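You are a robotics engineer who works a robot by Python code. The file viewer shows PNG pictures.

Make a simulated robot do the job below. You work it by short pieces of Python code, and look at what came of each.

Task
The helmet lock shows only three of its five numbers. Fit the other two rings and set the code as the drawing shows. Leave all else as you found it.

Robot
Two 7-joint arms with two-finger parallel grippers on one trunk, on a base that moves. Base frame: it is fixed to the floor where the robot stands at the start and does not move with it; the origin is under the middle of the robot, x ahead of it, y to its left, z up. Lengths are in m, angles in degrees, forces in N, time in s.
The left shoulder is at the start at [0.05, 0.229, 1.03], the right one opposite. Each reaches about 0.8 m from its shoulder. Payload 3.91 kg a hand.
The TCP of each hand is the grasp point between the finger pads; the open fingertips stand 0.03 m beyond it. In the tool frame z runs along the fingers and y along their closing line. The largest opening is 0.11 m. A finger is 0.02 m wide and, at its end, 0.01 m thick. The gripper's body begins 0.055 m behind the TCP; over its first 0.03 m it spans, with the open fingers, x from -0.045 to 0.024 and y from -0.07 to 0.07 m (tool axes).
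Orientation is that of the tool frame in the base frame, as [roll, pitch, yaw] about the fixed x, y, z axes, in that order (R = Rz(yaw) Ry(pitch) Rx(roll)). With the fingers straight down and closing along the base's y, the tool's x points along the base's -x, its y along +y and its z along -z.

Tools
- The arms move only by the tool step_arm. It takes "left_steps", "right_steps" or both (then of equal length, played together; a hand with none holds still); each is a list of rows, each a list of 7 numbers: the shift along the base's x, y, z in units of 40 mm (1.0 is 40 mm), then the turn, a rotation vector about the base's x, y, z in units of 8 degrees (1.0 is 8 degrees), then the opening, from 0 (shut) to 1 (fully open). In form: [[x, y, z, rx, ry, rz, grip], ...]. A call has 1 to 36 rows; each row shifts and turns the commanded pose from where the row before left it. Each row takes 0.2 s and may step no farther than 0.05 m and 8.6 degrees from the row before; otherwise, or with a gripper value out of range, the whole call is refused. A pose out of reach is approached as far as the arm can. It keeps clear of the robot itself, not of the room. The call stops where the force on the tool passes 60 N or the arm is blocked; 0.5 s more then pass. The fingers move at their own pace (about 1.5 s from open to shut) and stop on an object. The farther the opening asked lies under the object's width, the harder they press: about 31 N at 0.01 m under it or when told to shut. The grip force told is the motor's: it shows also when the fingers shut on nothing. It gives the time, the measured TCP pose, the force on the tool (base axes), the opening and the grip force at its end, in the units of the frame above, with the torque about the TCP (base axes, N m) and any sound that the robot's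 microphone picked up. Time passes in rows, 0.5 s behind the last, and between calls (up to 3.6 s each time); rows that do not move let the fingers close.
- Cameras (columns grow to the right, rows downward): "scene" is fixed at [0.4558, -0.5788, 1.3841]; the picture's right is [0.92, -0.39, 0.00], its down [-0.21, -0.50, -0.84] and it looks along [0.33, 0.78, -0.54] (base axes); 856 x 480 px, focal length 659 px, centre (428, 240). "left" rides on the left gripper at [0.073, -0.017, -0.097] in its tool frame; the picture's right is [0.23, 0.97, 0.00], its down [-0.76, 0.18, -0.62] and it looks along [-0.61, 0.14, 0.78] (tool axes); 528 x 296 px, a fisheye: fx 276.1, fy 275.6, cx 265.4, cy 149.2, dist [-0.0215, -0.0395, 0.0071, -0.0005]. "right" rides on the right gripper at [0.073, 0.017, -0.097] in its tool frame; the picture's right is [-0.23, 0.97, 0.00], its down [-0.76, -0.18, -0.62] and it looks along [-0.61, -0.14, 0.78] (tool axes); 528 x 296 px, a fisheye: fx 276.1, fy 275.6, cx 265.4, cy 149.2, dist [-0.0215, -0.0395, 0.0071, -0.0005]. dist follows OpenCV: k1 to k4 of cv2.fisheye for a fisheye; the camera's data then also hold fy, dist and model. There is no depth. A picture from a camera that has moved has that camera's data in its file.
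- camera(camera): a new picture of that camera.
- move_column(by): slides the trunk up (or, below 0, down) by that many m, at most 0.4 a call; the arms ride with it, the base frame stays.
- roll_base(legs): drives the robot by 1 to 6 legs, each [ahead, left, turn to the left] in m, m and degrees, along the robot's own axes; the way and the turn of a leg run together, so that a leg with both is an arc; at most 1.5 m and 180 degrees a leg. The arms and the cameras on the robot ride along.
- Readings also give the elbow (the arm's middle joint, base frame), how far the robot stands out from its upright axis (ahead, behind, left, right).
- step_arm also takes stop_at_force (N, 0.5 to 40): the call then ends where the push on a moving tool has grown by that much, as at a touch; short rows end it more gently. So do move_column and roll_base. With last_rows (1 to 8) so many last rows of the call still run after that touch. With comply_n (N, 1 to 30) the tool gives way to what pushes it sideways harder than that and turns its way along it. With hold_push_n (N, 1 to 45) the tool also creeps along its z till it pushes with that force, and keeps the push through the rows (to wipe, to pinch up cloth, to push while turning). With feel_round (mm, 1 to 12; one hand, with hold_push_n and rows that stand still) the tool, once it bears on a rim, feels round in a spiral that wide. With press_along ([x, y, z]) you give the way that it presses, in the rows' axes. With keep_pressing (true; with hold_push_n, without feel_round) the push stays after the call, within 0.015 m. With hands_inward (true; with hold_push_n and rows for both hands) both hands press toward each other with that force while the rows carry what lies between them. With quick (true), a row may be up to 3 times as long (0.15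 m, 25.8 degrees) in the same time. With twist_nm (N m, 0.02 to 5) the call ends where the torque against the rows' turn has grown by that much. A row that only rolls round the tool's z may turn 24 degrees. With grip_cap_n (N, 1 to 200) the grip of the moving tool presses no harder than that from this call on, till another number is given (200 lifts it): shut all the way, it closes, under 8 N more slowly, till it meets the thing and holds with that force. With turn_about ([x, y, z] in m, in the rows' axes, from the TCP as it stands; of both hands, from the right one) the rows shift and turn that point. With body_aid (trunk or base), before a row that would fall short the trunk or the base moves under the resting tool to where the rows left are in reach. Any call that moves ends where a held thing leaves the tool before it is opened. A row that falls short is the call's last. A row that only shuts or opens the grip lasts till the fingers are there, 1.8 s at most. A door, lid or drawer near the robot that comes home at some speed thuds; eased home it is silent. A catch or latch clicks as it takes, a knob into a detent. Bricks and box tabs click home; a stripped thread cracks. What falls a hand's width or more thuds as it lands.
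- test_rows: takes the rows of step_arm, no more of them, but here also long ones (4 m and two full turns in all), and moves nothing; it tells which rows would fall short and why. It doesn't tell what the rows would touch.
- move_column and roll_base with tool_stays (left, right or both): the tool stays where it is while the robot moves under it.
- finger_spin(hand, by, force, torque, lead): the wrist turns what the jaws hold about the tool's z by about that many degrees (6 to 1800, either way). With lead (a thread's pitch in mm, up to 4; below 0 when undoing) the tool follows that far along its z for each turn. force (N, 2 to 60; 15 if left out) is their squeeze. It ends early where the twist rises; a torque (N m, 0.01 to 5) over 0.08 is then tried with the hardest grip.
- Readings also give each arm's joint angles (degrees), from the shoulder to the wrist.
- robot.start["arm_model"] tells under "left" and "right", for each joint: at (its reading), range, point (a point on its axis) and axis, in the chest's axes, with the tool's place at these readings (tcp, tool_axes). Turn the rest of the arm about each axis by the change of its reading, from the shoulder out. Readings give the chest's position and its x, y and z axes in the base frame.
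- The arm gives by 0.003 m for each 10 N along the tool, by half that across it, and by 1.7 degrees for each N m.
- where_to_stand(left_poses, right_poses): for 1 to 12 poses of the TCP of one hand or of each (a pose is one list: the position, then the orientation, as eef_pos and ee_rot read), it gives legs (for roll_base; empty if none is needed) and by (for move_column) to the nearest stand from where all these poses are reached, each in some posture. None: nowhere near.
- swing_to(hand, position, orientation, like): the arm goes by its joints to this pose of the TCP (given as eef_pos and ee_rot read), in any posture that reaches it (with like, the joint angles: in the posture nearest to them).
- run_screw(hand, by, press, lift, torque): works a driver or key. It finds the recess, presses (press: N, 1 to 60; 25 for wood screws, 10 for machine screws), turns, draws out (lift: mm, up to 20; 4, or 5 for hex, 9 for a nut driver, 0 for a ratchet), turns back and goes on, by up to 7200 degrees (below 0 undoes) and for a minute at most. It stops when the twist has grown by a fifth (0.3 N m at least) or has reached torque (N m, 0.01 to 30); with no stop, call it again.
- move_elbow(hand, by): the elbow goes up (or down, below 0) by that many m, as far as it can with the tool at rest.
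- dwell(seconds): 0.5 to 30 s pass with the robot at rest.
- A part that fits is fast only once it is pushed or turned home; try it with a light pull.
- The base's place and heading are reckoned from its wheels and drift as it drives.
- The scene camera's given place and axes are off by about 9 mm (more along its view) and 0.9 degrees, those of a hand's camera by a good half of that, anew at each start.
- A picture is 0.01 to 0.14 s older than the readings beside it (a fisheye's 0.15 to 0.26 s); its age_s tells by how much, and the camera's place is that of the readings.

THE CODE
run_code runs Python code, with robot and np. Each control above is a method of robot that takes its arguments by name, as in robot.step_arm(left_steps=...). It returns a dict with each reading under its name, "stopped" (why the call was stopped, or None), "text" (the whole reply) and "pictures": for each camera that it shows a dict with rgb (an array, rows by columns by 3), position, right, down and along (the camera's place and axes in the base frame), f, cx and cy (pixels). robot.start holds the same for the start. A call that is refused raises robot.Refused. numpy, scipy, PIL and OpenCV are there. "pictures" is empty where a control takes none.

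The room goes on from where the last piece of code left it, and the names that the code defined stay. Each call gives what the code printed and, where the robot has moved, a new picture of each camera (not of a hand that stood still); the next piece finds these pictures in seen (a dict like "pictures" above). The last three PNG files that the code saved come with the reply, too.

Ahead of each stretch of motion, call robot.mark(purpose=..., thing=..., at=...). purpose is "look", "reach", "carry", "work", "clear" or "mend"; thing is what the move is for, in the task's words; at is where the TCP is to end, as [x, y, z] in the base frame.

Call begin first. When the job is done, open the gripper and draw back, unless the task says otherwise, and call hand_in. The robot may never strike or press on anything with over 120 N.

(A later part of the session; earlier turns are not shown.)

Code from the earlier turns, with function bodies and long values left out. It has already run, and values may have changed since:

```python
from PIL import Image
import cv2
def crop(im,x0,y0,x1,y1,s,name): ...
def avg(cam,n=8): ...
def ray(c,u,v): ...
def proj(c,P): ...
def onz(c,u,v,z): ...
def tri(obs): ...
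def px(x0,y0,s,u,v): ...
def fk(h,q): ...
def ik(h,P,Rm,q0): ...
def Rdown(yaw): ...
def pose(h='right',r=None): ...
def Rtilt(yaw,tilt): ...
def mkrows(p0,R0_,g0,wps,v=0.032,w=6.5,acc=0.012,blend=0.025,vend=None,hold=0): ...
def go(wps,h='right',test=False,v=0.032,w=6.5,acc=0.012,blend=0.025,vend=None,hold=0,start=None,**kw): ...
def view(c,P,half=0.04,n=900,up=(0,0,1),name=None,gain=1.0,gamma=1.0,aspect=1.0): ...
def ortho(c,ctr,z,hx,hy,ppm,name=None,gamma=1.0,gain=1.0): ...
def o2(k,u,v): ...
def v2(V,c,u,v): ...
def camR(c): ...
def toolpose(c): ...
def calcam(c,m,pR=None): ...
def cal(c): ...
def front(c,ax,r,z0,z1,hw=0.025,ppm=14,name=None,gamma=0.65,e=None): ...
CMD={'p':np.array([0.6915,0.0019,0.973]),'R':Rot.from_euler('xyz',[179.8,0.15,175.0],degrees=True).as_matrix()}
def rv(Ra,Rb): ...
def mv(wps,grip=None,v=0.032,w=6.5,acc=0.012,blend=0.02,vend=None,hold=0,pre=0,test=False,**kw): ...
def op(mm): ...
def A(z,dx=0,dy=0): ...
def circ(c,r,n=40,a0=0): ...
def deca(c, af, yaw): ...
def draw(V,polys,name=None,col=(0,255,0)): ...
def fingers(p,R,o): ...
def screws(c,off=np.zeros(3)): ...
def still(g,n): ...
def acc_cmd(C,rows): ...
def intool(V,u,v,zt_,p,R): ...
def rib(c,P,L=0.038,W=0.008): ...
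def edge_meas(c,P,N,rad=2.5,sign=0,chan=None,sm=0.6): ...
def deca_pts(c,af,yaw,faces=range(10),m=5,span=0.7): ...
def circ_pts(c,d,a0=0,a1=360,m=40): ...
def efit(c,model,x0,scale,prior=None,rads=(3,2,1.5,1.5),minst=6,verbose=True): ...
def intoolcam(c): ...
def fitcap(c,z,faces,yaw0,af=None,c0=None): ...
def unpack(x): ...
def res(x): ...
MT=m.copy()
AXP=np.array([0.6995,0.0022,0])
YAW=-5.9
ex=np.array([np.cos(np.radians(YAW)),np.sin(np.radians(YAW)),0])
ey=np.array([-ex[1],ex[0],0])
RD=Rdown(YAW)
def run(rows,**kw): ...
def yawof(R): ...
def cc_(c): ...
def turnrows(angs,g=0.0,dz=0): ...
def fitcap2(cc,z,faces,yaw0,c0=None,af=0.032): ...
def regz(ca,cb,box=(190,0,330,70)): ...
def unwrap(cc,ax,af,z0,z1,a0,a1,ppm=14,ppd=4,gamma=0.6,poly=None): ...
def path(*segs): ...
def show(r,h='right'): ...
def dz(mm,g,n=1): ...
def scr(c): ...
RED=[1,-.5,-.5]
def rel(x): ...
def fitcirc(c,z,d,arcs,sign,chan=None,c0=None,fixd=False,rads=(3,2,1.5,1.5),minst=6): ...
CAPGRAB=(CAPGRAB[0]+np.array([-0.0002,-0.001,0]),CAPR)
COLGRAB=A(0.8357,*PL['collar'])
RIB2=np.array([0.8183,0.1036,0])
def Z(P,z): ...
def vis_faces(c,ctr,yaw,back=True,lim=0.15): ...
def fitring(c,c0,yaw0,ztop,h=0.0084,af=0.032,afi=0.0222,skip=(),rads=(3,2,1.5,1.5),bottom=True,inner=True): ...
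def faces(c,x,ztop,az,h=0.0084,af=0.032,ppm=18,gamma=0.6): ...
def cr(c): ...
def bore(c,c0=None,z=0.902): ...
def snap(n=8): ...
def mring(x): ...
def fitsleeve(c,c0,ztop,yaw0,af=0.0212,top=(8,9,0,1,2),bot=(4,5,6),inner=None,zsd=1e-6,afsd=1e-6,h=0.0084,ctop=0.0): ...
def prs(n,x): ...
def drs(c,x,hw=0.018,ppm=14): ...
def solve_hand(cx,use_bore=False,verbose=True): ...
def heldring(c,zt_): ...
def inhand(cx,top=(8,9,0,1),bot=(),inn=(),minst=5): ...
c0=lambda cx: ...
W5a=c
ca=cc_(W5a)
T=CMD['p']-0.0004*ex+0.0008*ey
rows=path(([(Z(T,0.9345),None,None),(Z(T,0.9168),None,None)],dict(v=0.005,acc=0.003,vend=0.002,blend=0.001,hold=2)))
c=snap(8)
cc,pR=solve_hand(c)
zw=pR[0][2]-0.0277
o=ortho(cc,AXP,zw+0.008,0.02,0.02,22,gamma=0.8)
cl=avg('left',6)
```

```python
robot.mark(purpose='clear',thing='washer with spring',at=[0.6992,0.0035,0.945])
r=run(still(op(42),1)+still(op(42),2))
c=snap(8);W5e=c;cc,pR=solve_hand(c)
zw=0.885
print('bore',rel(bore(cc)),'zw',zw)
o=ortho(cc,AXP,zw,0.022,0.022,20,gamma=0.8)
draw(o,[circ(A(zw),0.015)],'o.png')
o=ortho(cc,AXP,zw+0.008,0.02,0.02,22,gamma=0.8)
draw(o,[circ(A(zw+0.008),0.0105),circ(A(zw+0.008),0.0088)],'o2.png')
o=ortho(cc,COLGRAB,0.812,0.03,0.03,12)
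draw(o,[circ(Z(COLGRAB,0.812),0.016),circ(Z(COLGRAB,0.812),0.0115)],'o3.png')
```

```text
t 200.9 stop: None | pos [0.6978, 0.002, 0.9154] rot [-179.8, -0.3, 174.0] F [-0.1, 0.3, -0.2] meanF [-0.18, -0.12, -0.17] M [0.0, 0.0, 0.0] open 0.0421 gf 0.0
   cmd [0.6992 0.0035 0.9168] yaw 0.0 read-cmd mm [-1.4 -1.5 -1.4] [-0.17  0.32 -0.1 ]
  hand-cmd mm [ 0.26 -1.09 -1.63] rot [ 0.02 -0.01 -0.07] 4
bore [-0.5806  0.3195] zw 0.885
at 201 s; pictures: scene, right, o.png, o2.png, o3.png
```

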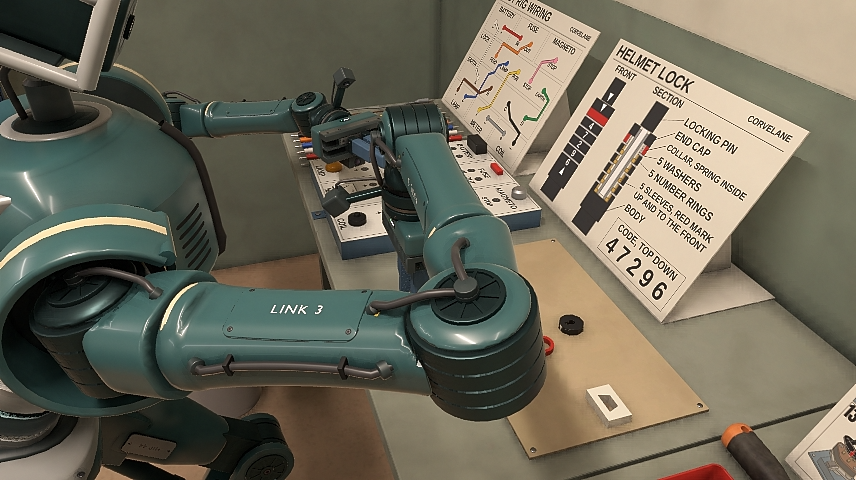

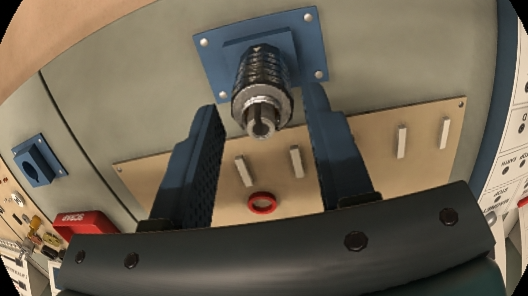

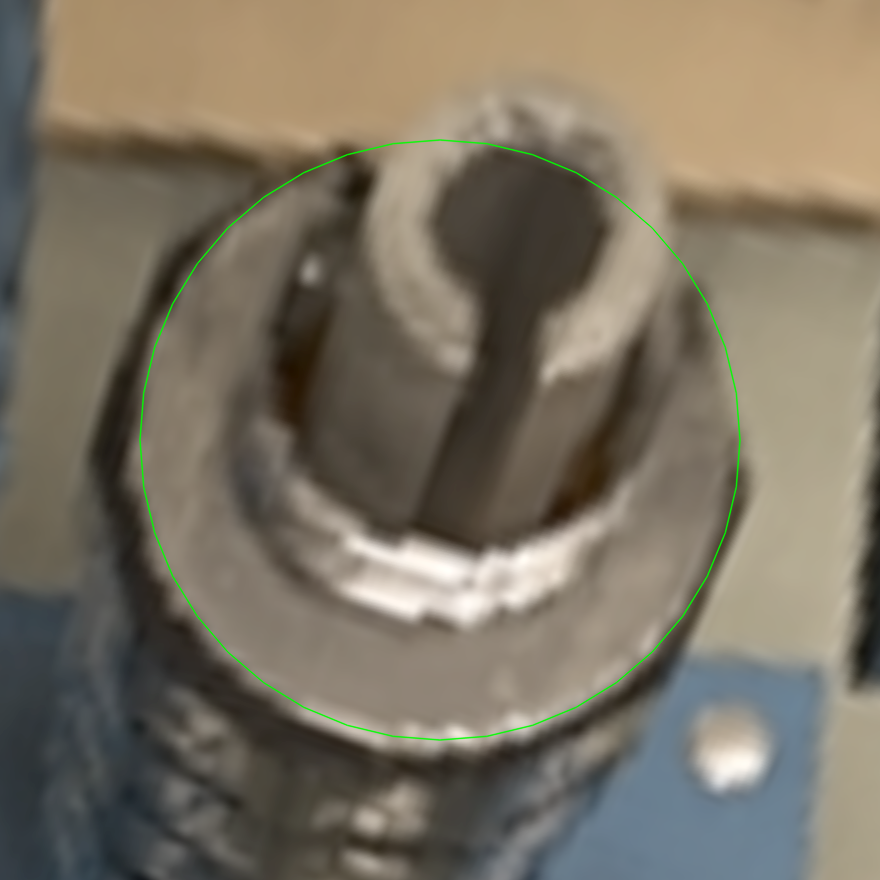

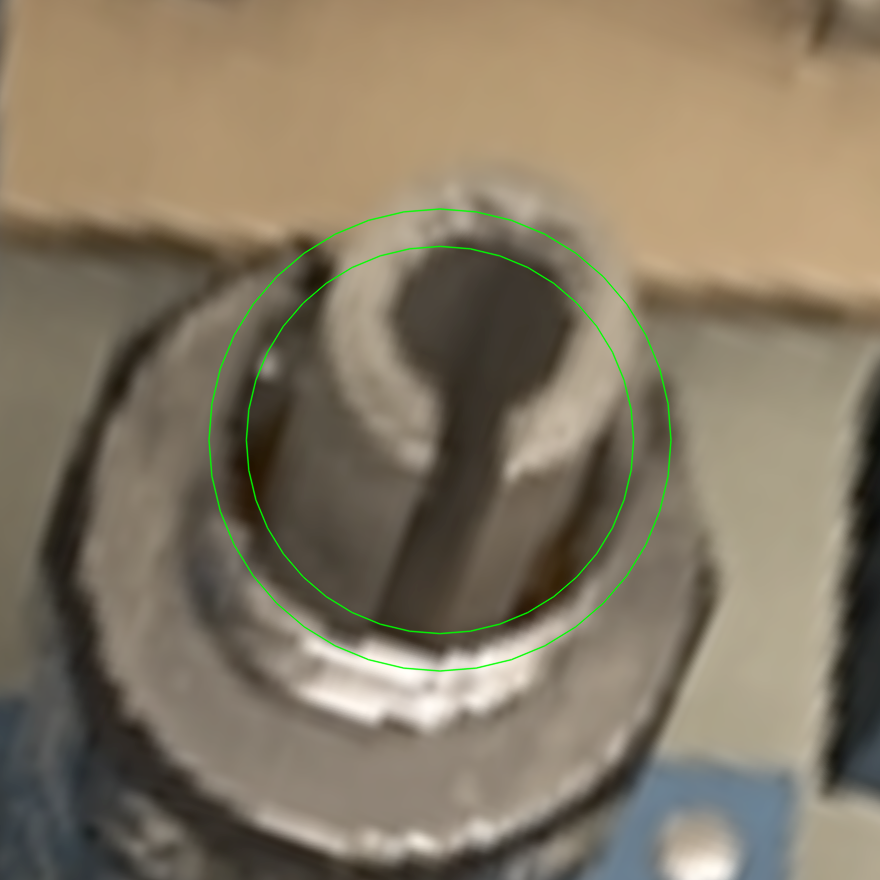

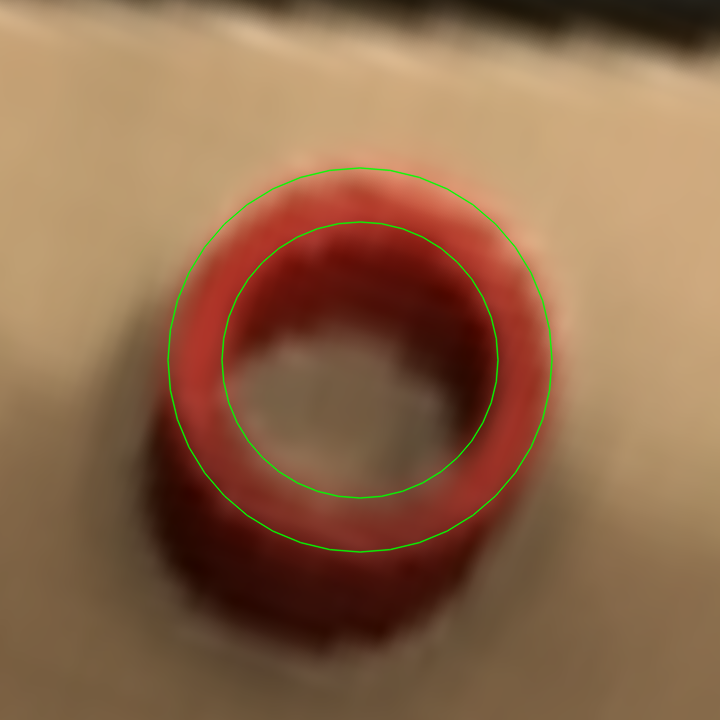

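```python
P=Z(COLGRAB,0.8378)+np.array([-0.0001,0.0006,0])
robot.mark(purpose='reach',thing='collar',at=[float(a) for a in P])
rows=path(([(Z(CMD['p'],0.958),None,None),(Z(P,0.925),RD,op(42)),(P,RD,None)],dict(v=0.034,acc=0.012,vend=0.005,blend=0.02)),still(op(42),1),still(0.0,2))
C={'p':CMD['p'].copy(),'R':CMD['R'].copy()}
for w_ in rows: acc_cmd(C,[w_]);print(rel(C['p']).round(1),C['p'][2].round(4))
r=run(rows,grip_cap_n=12)
c=snap(8);CLa=c;cc=cc_(c)
o=ortho(cc,P,0.812,0.025,0.025,16)
draw(o,[circ(Z(P,0.812),0.016),circ(Z(P,0.812),0.0115)],'o.png')
```

```text
[-0.5  1.3] 0.9249
[0.  1.2] 0.9445
[25.  -5.2] 0.9528
[ 56.2 -13.1] 0.9463
[ 87.3 -21. ] 0.9399
[118.5 -28.9] 0.9335
[148.8 -36.6] 0.9261
[159.8 -39.4] 0.9029
[159.8 -39.4] 0.8802
[159.8 -39.4] 0.8624
[159.8 -39.4] 0.8494
[159.8 -39.4] 0.8412
[159.8 -39.4] 0.8378
[159.8 -39.4] 0.8378
[159.8 -39.4] 0.8378
[159.8 -39.4] 0.8378
t 205.1 stop: None | pos [0.8527, -0.0545, 0.8368] rot [-179.8, -0.3, 174.0] F [0.7, -0.5, -0.5] meanF [-0.32, -0.12, -0.17] M [-0.02, -0.02, 0.0] open 0.031 gf 10.6
   cmd [ 0.8544 -0.0534  0.8378] yaw 0.0 read-cmd mm [-1.7 -1.1 -1. ] [-0.17  0.32 -0.1 ]
at 205 s; pictures: scene, right, o.png
```

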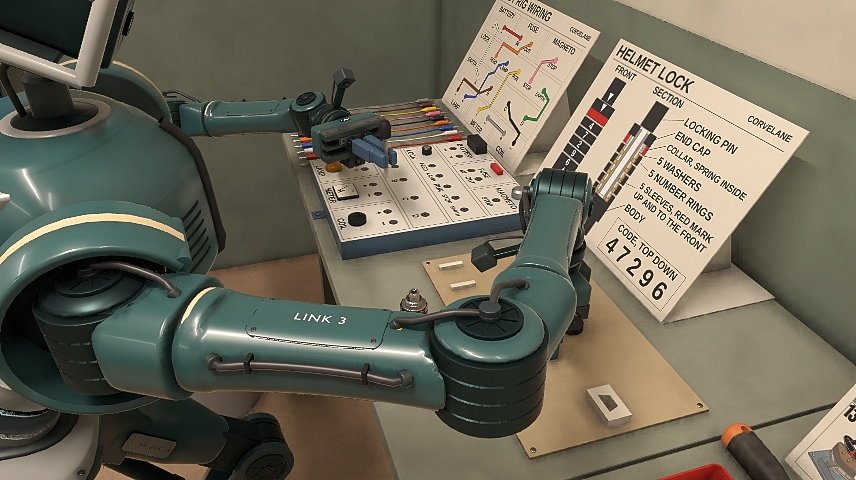

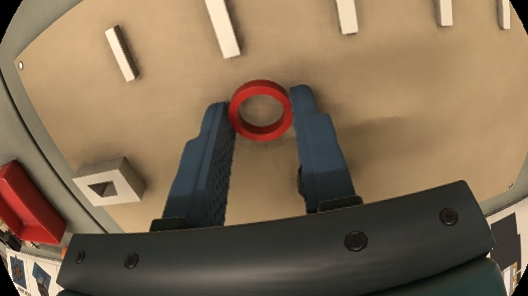

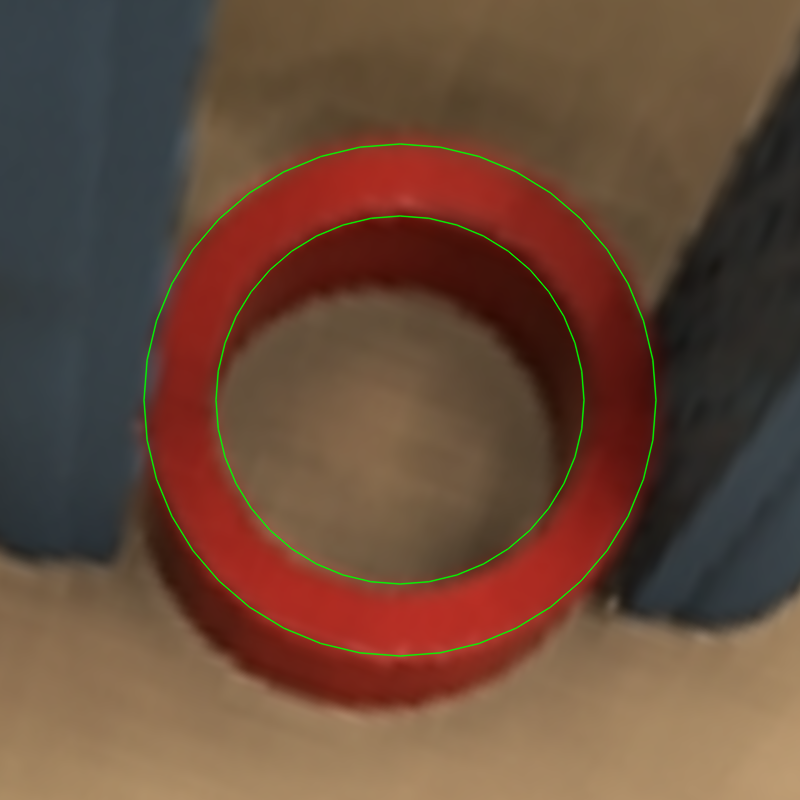

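```python
T=A(0.9312,-0.0005,0.0014)
robot.mark(purpose='carry',thing='collar',at=[float(T[0]),float(T[1]),0.9187])
rows=path(([(Z(CMD['p'],0.90),None,None),(A(0.956,0.05,-0.012),None,None),(Z(T,0.956),None,None),(T,None,None)],dict(v=0.03,acc=0.010,vend=0.004,blend=0.03,hold=2)))
C={'p':CMD['p'].copy(),'R':CMD['R'].copy()}
for w_ in rows: acc_cmd(C,[w_]);print(rel(C['p']).round(1),C['p'][2].round(4))
```

```text
[159.8 -39.4] 0.8443
[159.8 -39.4] 0.8599
[158.3 -39. ] 0.8847
[143.5 -35.3] 0.9071
[120.  -29.5] 0.9203
[ 95.9 -23.5] 0.9326
[ 71.9 -17.5] 0.9448
[ 49.4 -11.7] 0.9531
[29.3 -6.5] 0.9559
[12.6 -2.1] 0.9553
[0.9 1. ] 0.9497
[-0.5  1.4] 0.94
[-0.5  1.4] 0.9338
[-0.5  1.4] 0.9312
[-0.5  1.4] 0.9312
[-0.5  1.4] 0.9312
at 205 s; pictures: none, as the robot has not moved
```

```python
r=run(rows)
c=snap(8);CLb=c;cc,pR=solve_hand(c)
zt=pR[0][2]-0.0248
x=fitcirc(cc,zt,0.032,[(YAW-50,YAW+50)],-1,RED,fixd=True);print('outer far',rel(x).round(2))
x2=fitcirc(cc,zt,0.023,[(YAW+100,YAW+260)],1,RED);print('inner near',rel(x2).round(2),x2[2])
o=ortho(cc,AXP,zt,0.022,0.022,20,gamma=0.8)
draw(o,[circ(A(zt),0.016),circ(A(zt),0.0115)],'o.png')
o=ortho(cc,AXP,0.893,0.022,0.022,20,gamma=0.8)
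draw(o,[circ(A(0.893),0.0105),circ(A(0.893),0.0088)],'o2.png')
cl=avg('left',6);crop(cl['rgb'],300,40,380,160,8,'l.png')
```

```text
t 208.4 stop: None | pos [0.6987, 0.0029, 0.9295] rot [-179.8, -0.3, 174.0] F [-0.4, 0.3, 0.2] meanF [0.16, -0.01, -0.09] M [0.0, 0.02, 0.01] open 0.031 gf 10.5
   cmd [0.6991 0.0036 0.9312] yaw 0.0 read-cmd mm [-0.4 -0.7 -1.7] [-0.17  0.32 -0.1 ]
  hand-cmd mm [ 0.23 -1.13 -1.31] rot [ 0.07 -0.01 -0.08] 4
  used 10 / 14 med|r| 0.06
outer far [-1.12  0.3 ]
  used 22 / 22 med|r| 0.09
inner near [-0.89  0.27] 0.023267297217898858
at 208 s; pictures: scene, right, o.png, o2.png, l.png
```

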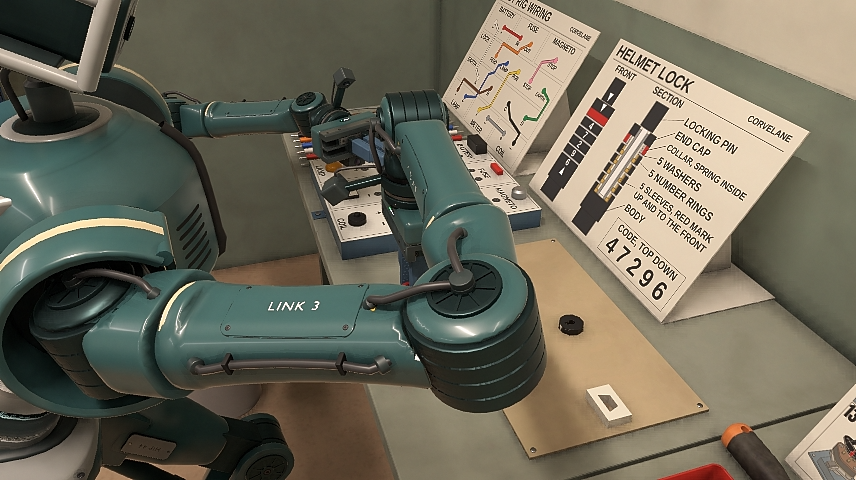

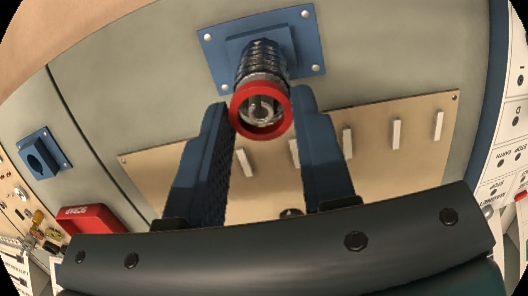

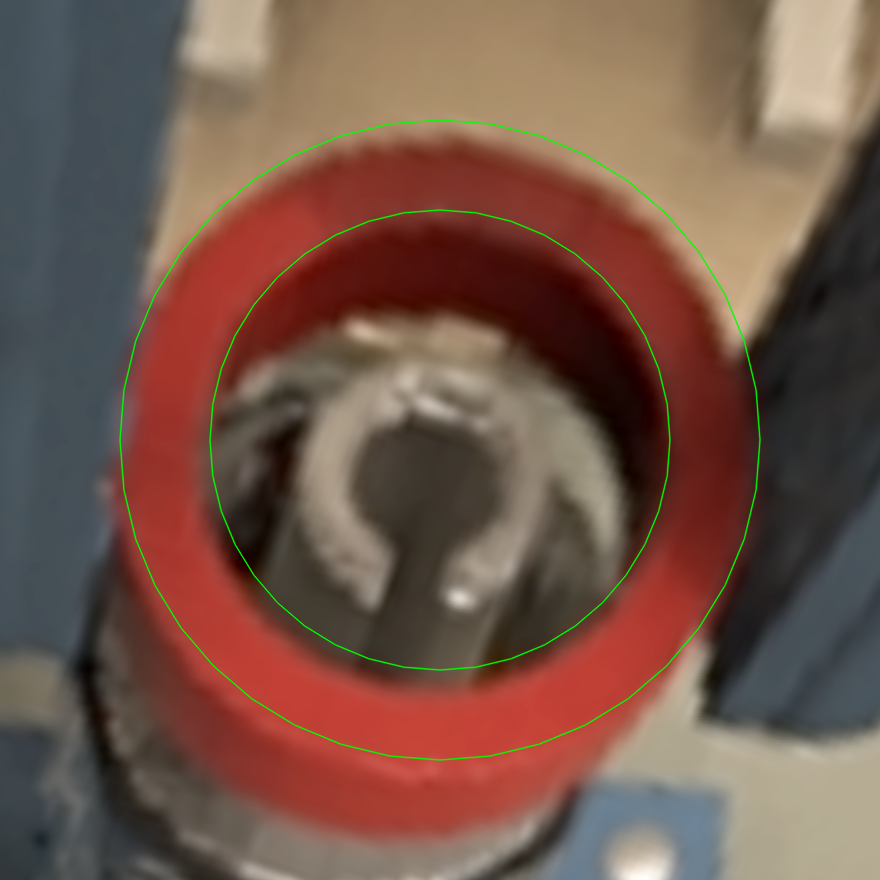

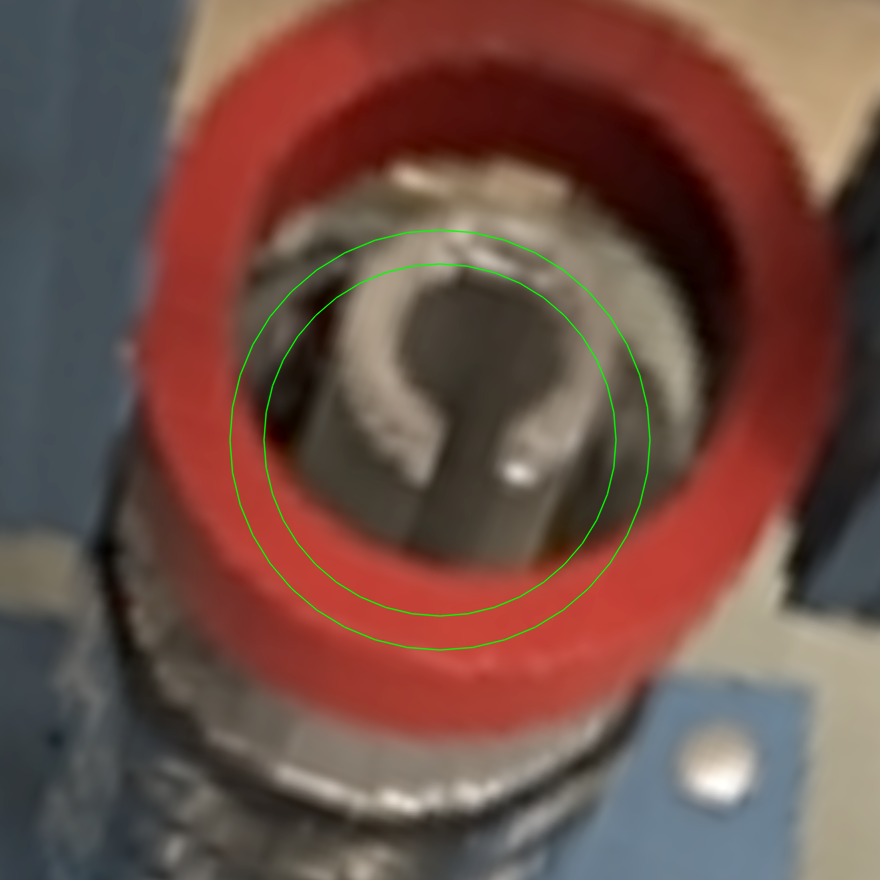

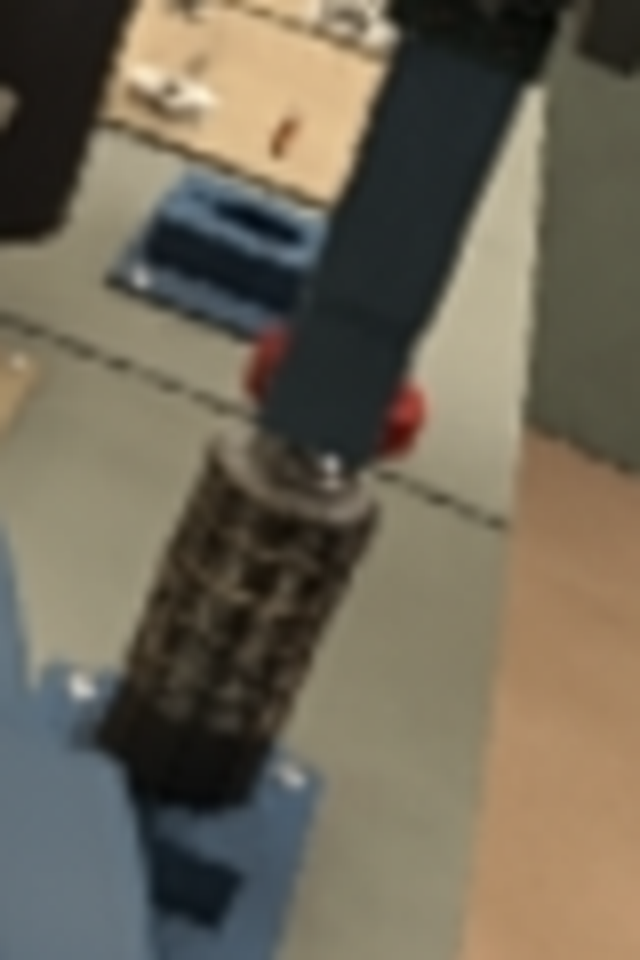

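```python
T=CMD['p']+0.0003*ex+0.0001*ey
rows=path(([(Z(T,0.9297),None,None),(Z(T,0.9185),None,None)],dict(v=0.003,acc=0.002,vend=0.0012,blend=0.0005,hold=2)))
r=run(rows,stop_at_force=3)
c=snap(8);CLc=c;cc,pR=solve_hand(c)
print('bore',rel(bore(cc)))
for zt in (pR[0][2]-0.0248,pR[0][2]-0.0258):
    x2=fitcirc(cc,zt,0.023,[(YAW+100,YAW+260)],1,RED);print(zt,'inner near',rel(x2).round(2),x2[2])
o=ortho(cc,AXP,0.893,0.022,0.022,20,gamma=0.8)
draw(o,[circ(A(0.893),0.016),circ(A(0.893),0.0115)],'o.png')
cl=avg('left',6);crop(cl['rgb'],300,40,380,160,8,'l.png')
```

```text
t 210.2 stop: None | pos [0.6989, 0.0026, 0.9174] rot [-179.8, -0.3, 174.0] F [-0.3, 0.2, -0.1] meanF [-0.15, -0.21, 0.05] M [-0.02, -0.01, 0.01] open 0.031 gf 10.6
   cmd [0.6995 0.0037 0.9185] yaw 0.0 read-cmd mm [-0.6 -1.1 -1.1] [-0.17  0.32 -0.1 ]
  hand-cmd mm [ 0.26 -0.91 -1.34] rot [ 0.02 -0.02 -0.05] 4
bore [-0.5985  0.1807]
  used 22 / 22 med|r| 0.08
0.8923551950172316 inner near [-0.69  0.54] 0.023233825233392815
  used 22 / 22 med|r| 0.07
0.8913551950172316 inner near [-0.12  0.37] 0.02339743424403802
at 210 s; pictures: scene, right, o.png, l.png
```

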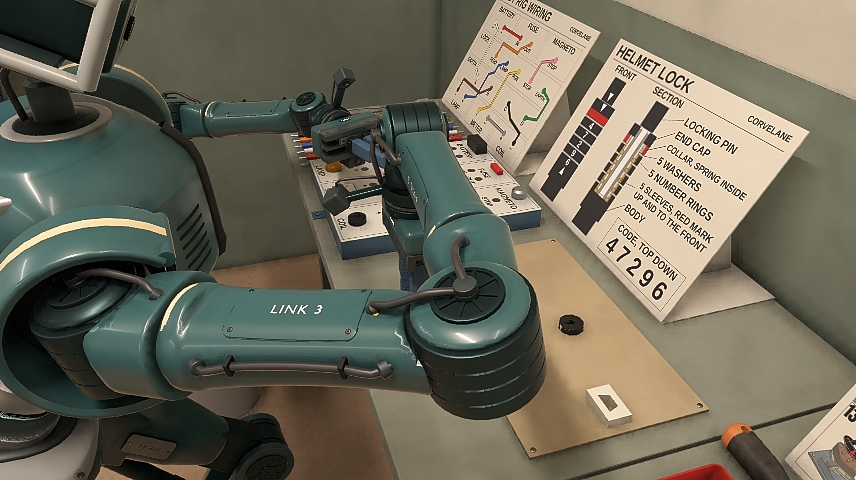

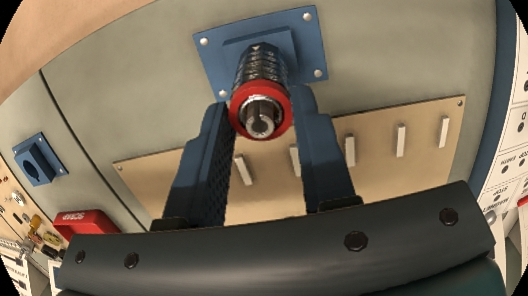

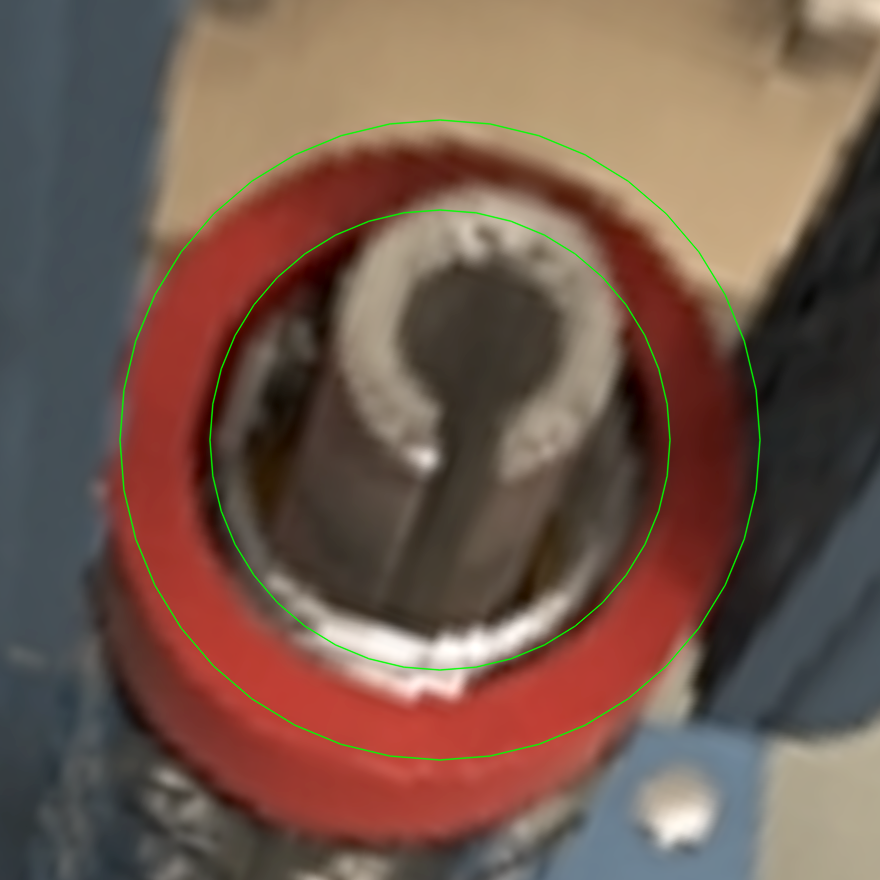

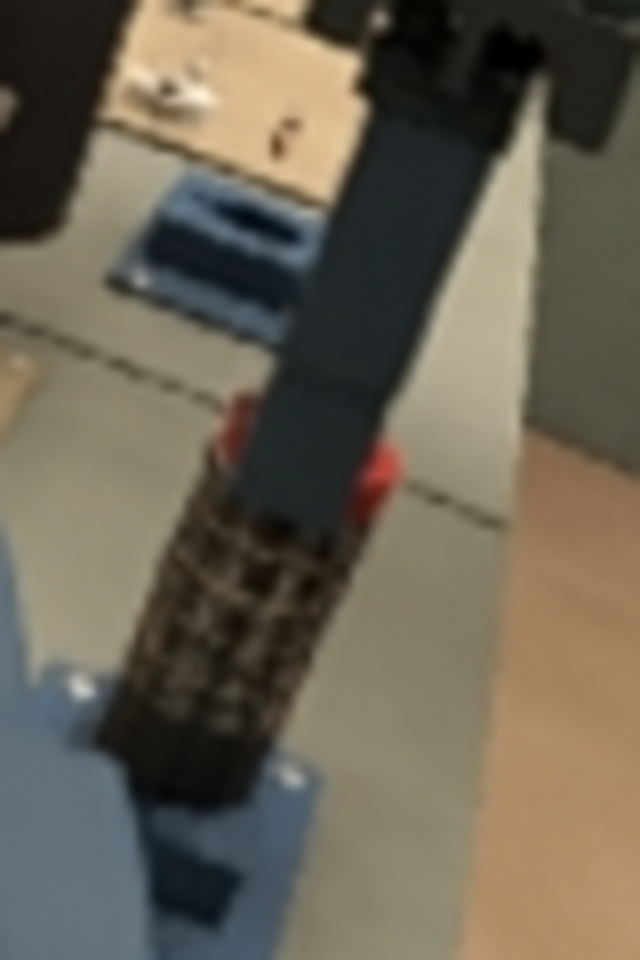

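```python
ims=[]
for n in ['R11','R12','R20','R21']:
    cx=globals()[n]
    print(n,cx['cmd'][0].round(4) if 'cmd' in cx else None, round(yawof(cx['cmd'][1])-YAW,1) if 'cmd' in cx else None, list(cx.keys()))
    ims.append(cv2.resize((255*(cx['rgb'][40:200,180:350]/255.)**0.6).astype(np.uint8),None,fx=4,fy=4,interpolation=cv2.INTER_CUBIC))
Image.fromarray(np.vstack([np.hstack(ims[:2]),np.hstack(ims[2:])])).save('ref.png')
```

```text
R11 [0.6995 0.0022 0.942 ] -53.7 ['position', 'right', 'down', 'along', 'f', 'cx', 'cy', 'fy', 'dist', 'model', 'age_s', 'rgb', 'std', 'cmd']
R12 [0.6995 0.0022 0.9265] -54.0 ['position', 'right', 'down', 'along', 'f', 'cx', 'cy', 'fy', 'dist', 'model', 'age_s', 'rgb', 'std', 'cmd']
R20 [0.6995 0.0022 0.9263] -49.2 ['position', 'right', 'down', 'along', 'f', 'cx', 'cy', 'fy', 'dist', 'model', 'age_s', 'rgb', 'std', 'cmd']
R21 [0.6995 0.0022 0.9323] -49.4 ['position', 'right', 'down', 'along', 'f', 'cx', 'cy', 'fy', 'dist', 'model', 'age_s', 'rgb', 'std', 'cmd']
at 210 s; pictures: ref.png
```

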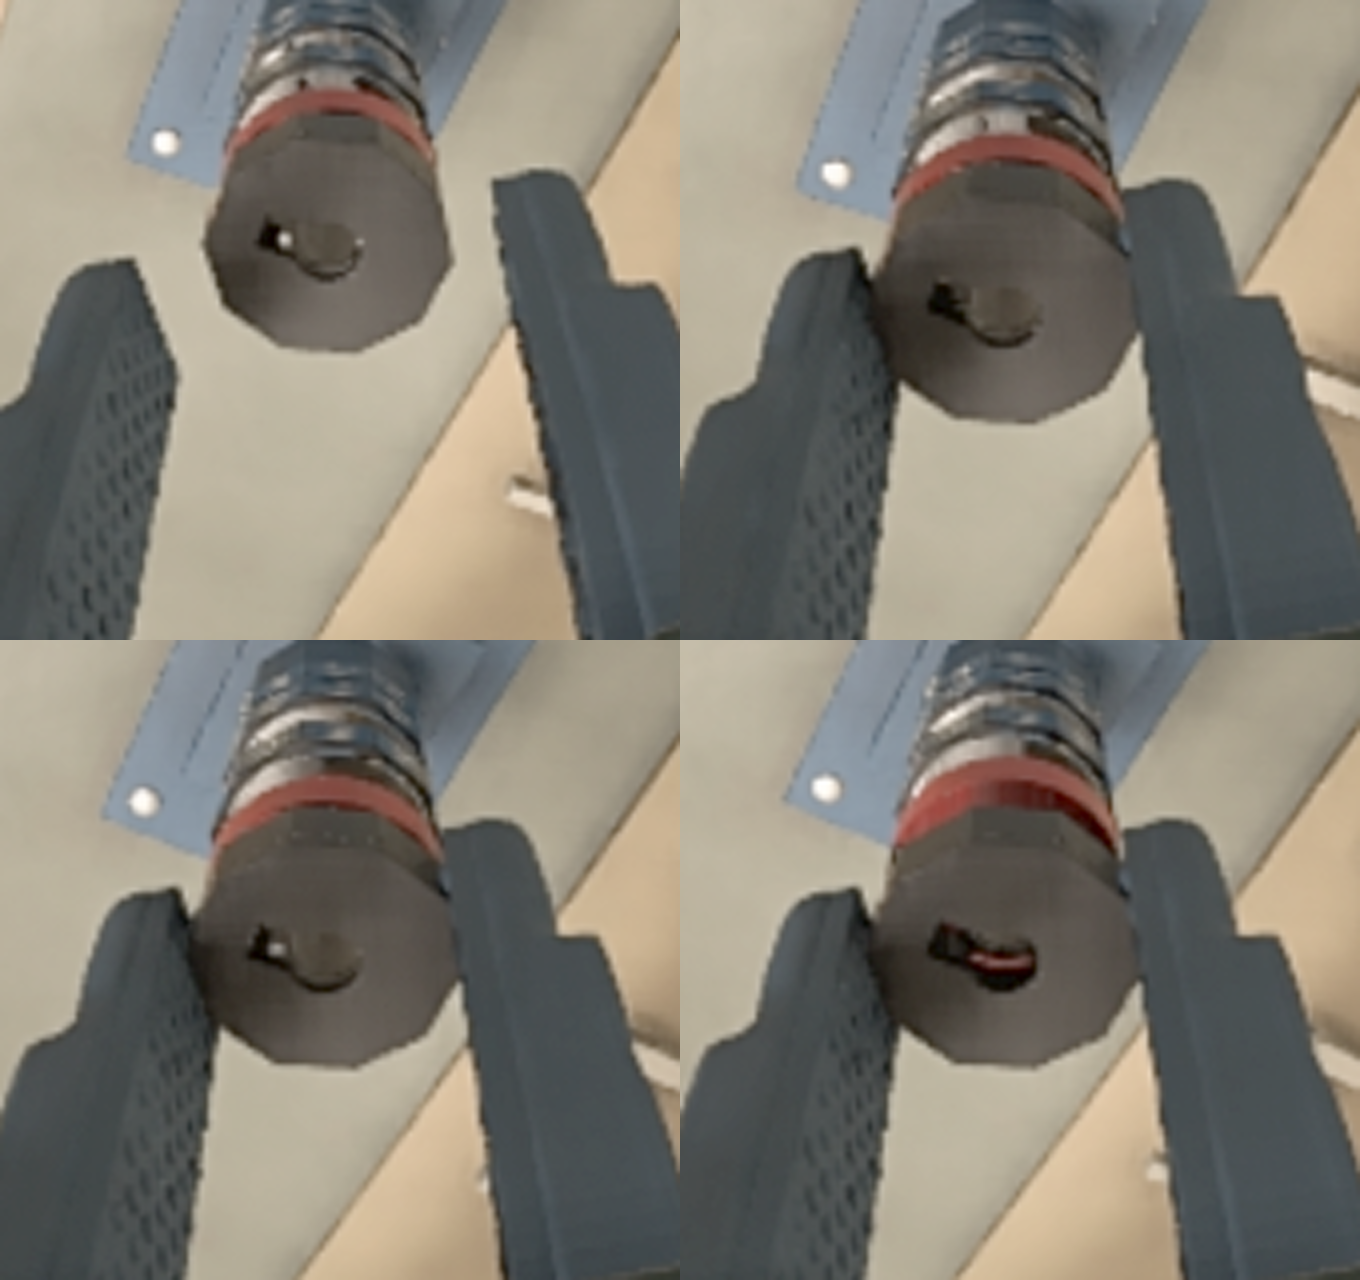

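```python
robot.mark(purpose='clear',thing='collar',at=[0.6998,0.0034,0.945])
rows=[[0.3/40,-0.3/40,-0.2/40,0,0,0,0]]+still(op(42),3)
r=run(rows)
c=snap(8);CLd=c;cc,pR=solve_hand(c)
for zt in (0.8925,):
    x2=fitcirc(cc,zt,0.023,[(YAW+100,YAW+260)],1,RED);print(zt,'inner near',rel(x2).round(2),x2[2])
o=ortho(cc,AXP,0.8925,0.022,0.022,20,gamma=0.8)
draw(o,[circ(A(0.8925),0.016),circ(A(0.8925),0.0115)],'o.png')
cl=avg('left',6);crop(cl['rgb'],300,40,380,160,8,'l.png')
RC=Rdown(YAW+21.5);P=Z(CAPGRAB[0],0.856)+np.array([0,0.0005,0])
rows=path(([(Z(CMD['p'],0.958),None,None),(Z(P,0.925),RC,op(44)),(P,RC,None)],dict(v=0.036,acc=0.012,vend=0.007,blend=0.02,hold=2)))
print(robot.test_rows(right_steps=rows)['text'])
```

```text
t 211.3 stop: None | pos [0.699, 0.0026, 0.9174] rot [-179.8, -0.3, 174.0] F [-0.1, -0.3, -0.8] meanF [-0.23, -0.21, -0.03] M [-0.02, -0.05, 0.0] open 0.042 gf 0.1
   cmd [0.6998 0.0034 0.9183] yaw 0.0 read-cmd mm [-0.8 -0.8 -0.9] [-0.17  0.32 -0.1 ]
  hand-cmd mm [ 0.02 -0.64 -1.14] rot [ 0.01 -0.03 -0.05] 4
  used 22 / 22 med|r| 0.1
0.8925 inner near [-0.87  0.57] 0.023078833008887453
every row is in reach
at 211 s; pictures: scene, right, o.png, l.png
```

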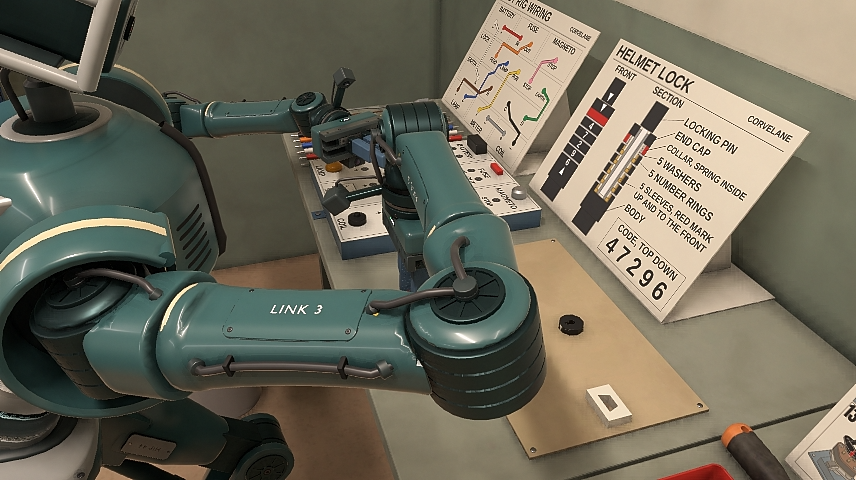

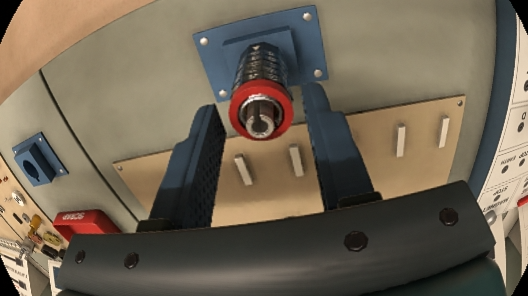

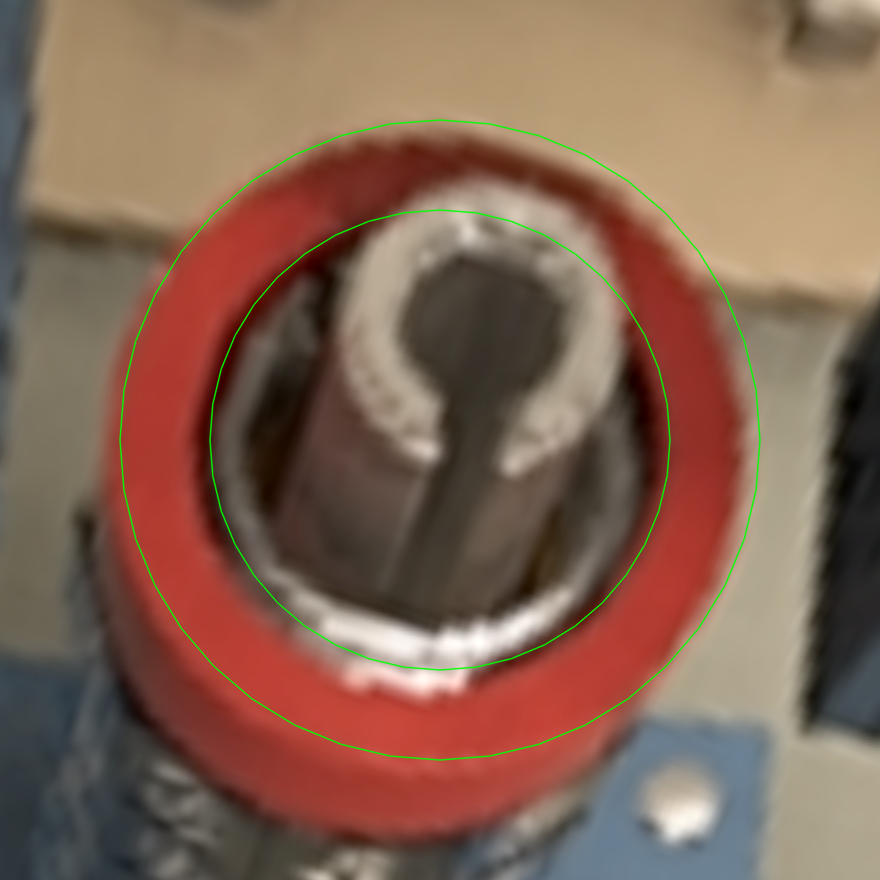

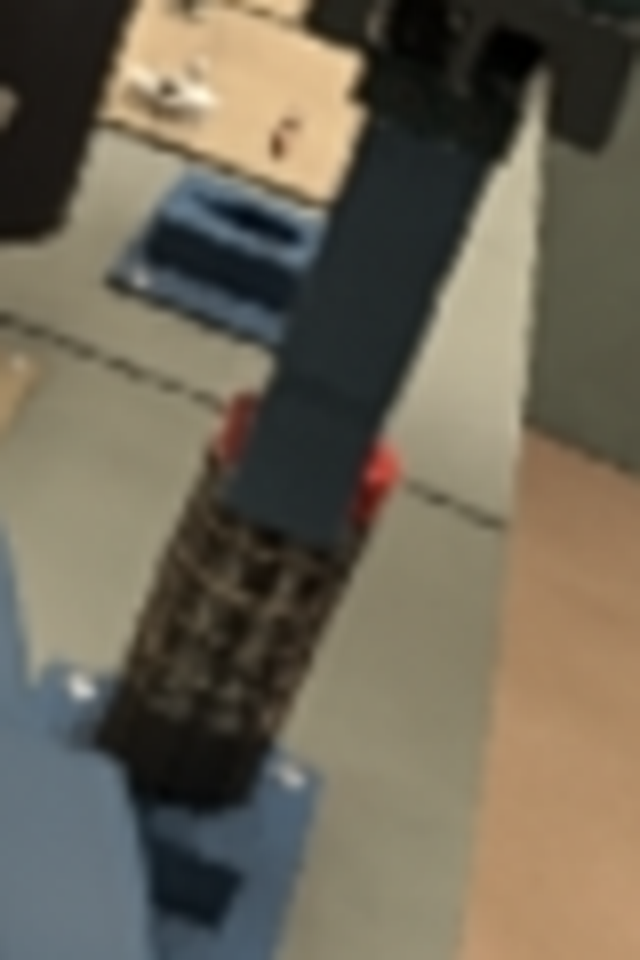

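```python
robot.mark(purpose='reach',thing='end cap',at=[float(P[0]),float(P[1]),0.8378])
r=run(rows)
c=snap(8);CPa=c;cc,Rr=cr(c)
cc=calcam(c,MT,(c['cmd'][0]+np.array([0,-0.0005,-0.0012]),Rr))
zt=0.814
x=fitring(cc,CAPGRAB[0],YAW+3.5,zt,h=0.010);print('cap',((x[:2]-CAPGRAB[0][:2])*1000).round(2),'yaw rel',x[2]-YAW)
o=ortho(cc,x,zt,0.025,0.025,18,gamma=0.6)
draw(o,[deca(Z(x,zt),0.032,x[2]),circ(Z(x,zt),0.004)],'o.png')
V=view(cc,Z(x,0.81),0.028,800,name='v.png',gamma=0.6)
```

```text
t 214.4 stop: None | pos [0.9098, -0.0379, 0.8554] rot [-179.7, -0.1, -164.8] F [0.2, 0.5, -0.2] meanF [-0.16, -0.25, -0.08] M [0.03, 0.04, -0.01] open 0.0432 gf 0.1
   cmd [ 0.9116 -0.0353  0.856 ] yaw 21.5 read-cmd mm [-1.8 -2.6 -0.6] [-0.32  0.02 -0.4 ]
  used 44 / 45 med|r| 0.18
cap [-0.    1.63] yaw rel 3.718448478033884
at 214 s; pictures: scene, right, o.png, v.png
```

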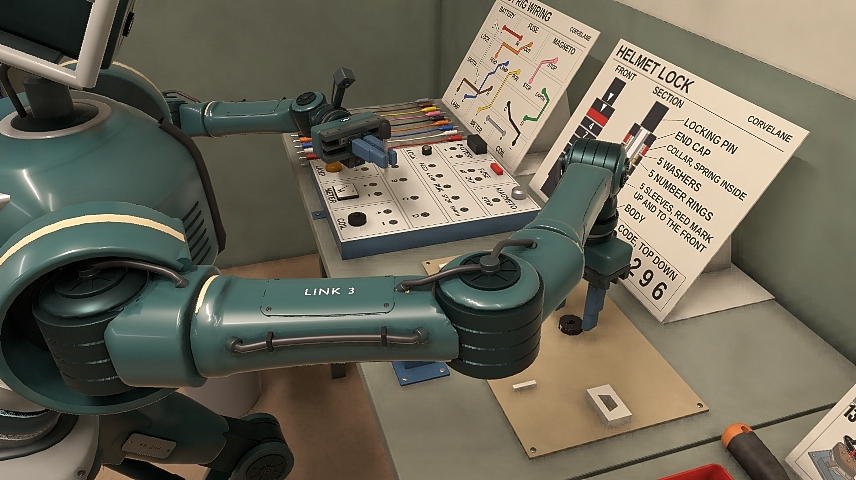

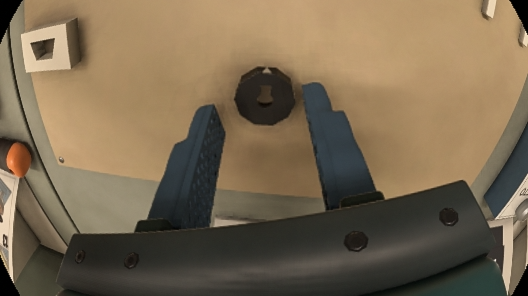

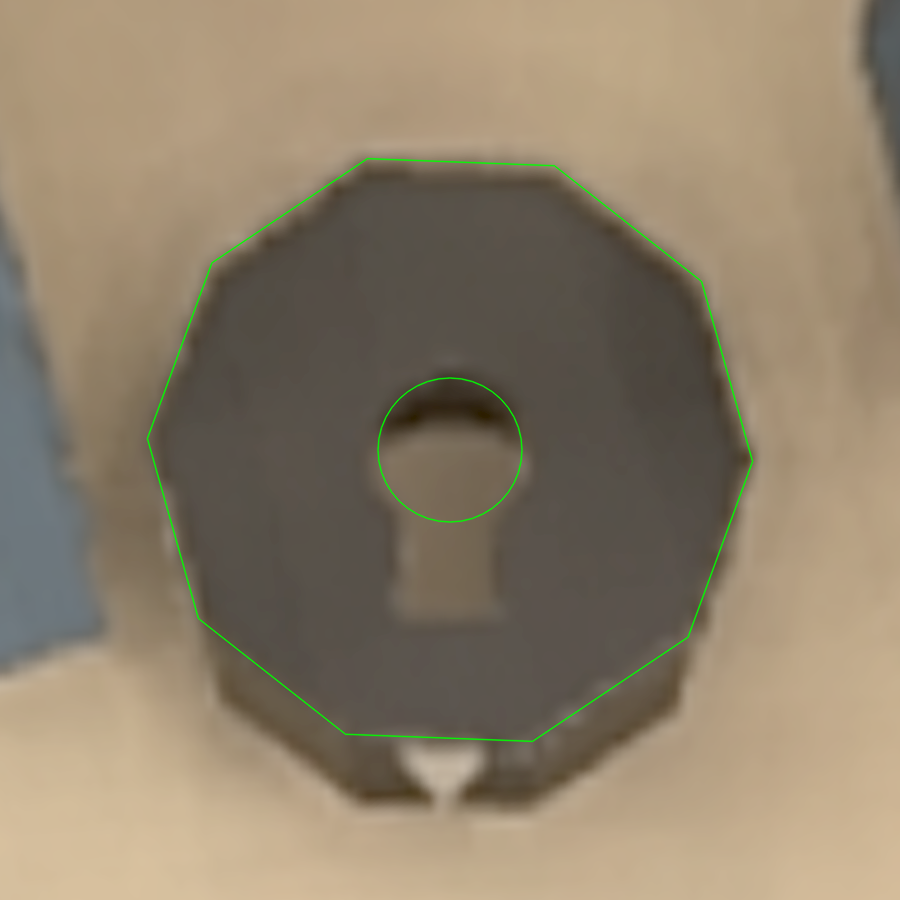

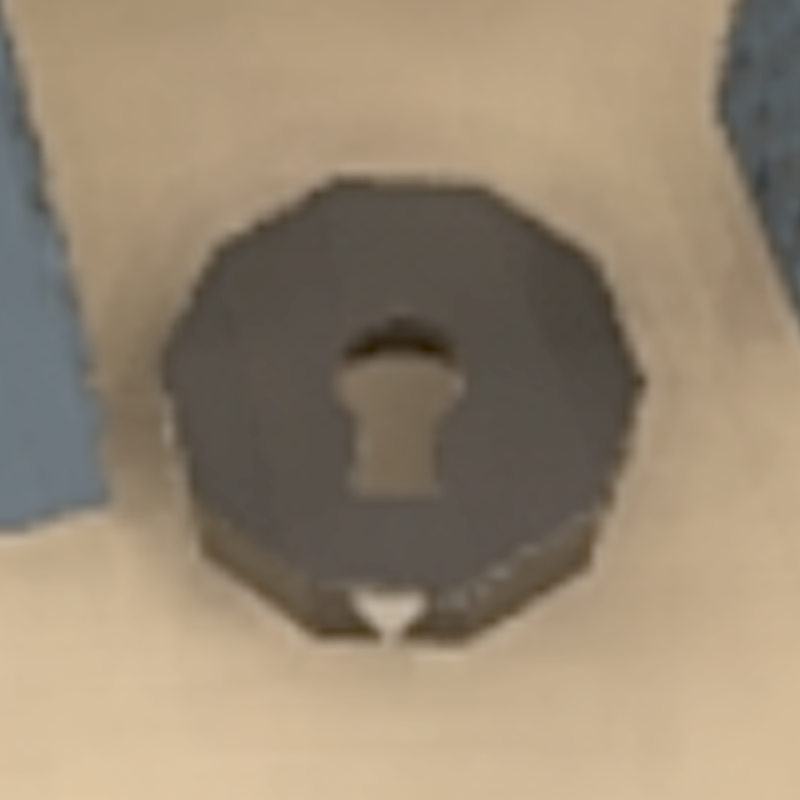

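```python
P=Z(CMD['p'],0.8376)+np.array([0.0,0.0016,0])
rows=path(([(P,Rdown(YAW+21.7),op(39))],dict(v=0.012,acc=0.008,vend=0.004)),still(op(39),1),still(0.0,2))
r=run(rows,grip_cap_n=30)
c=snap(8);CPb=c
print(inhand(c,top=(8,9,0,1),bot=(4,5,6)) )
ch=calcam(c,MT,(np.zeros(3),Rdown(18)))
o=ortho(ch,[0,0],-0.0226,0.025,0.025,18,gamma=0.6)
draw(o,[deca(np.array([0,0,-0.0226]),0.032,0),circ([0,0,-0.0226],0.004)],'o.png')
```

```text
t 216.2 stop: None | pos [0.9113, -0.0351, 0.8359] rot [-179.7, -0.1, -164.7] F [-0.1, -0.2, -0.1] meanF [-0.05, 0.06, 0.16] M [0.02, -0.04, 0.0] open 0.0315 gf 30.9
   cmd [ 0.9116 -0.0337  0.8376] yaw 21.7 read-cmd mm [-0.3 -1.4 -1.7] [-0.32  0.02 -0.5 ]
  used 21 / 49 med|r| 0.11
[  0.994    0.2696   0.1054 -24.9294]
at 216 s; pictures: scene, right, o.png
```

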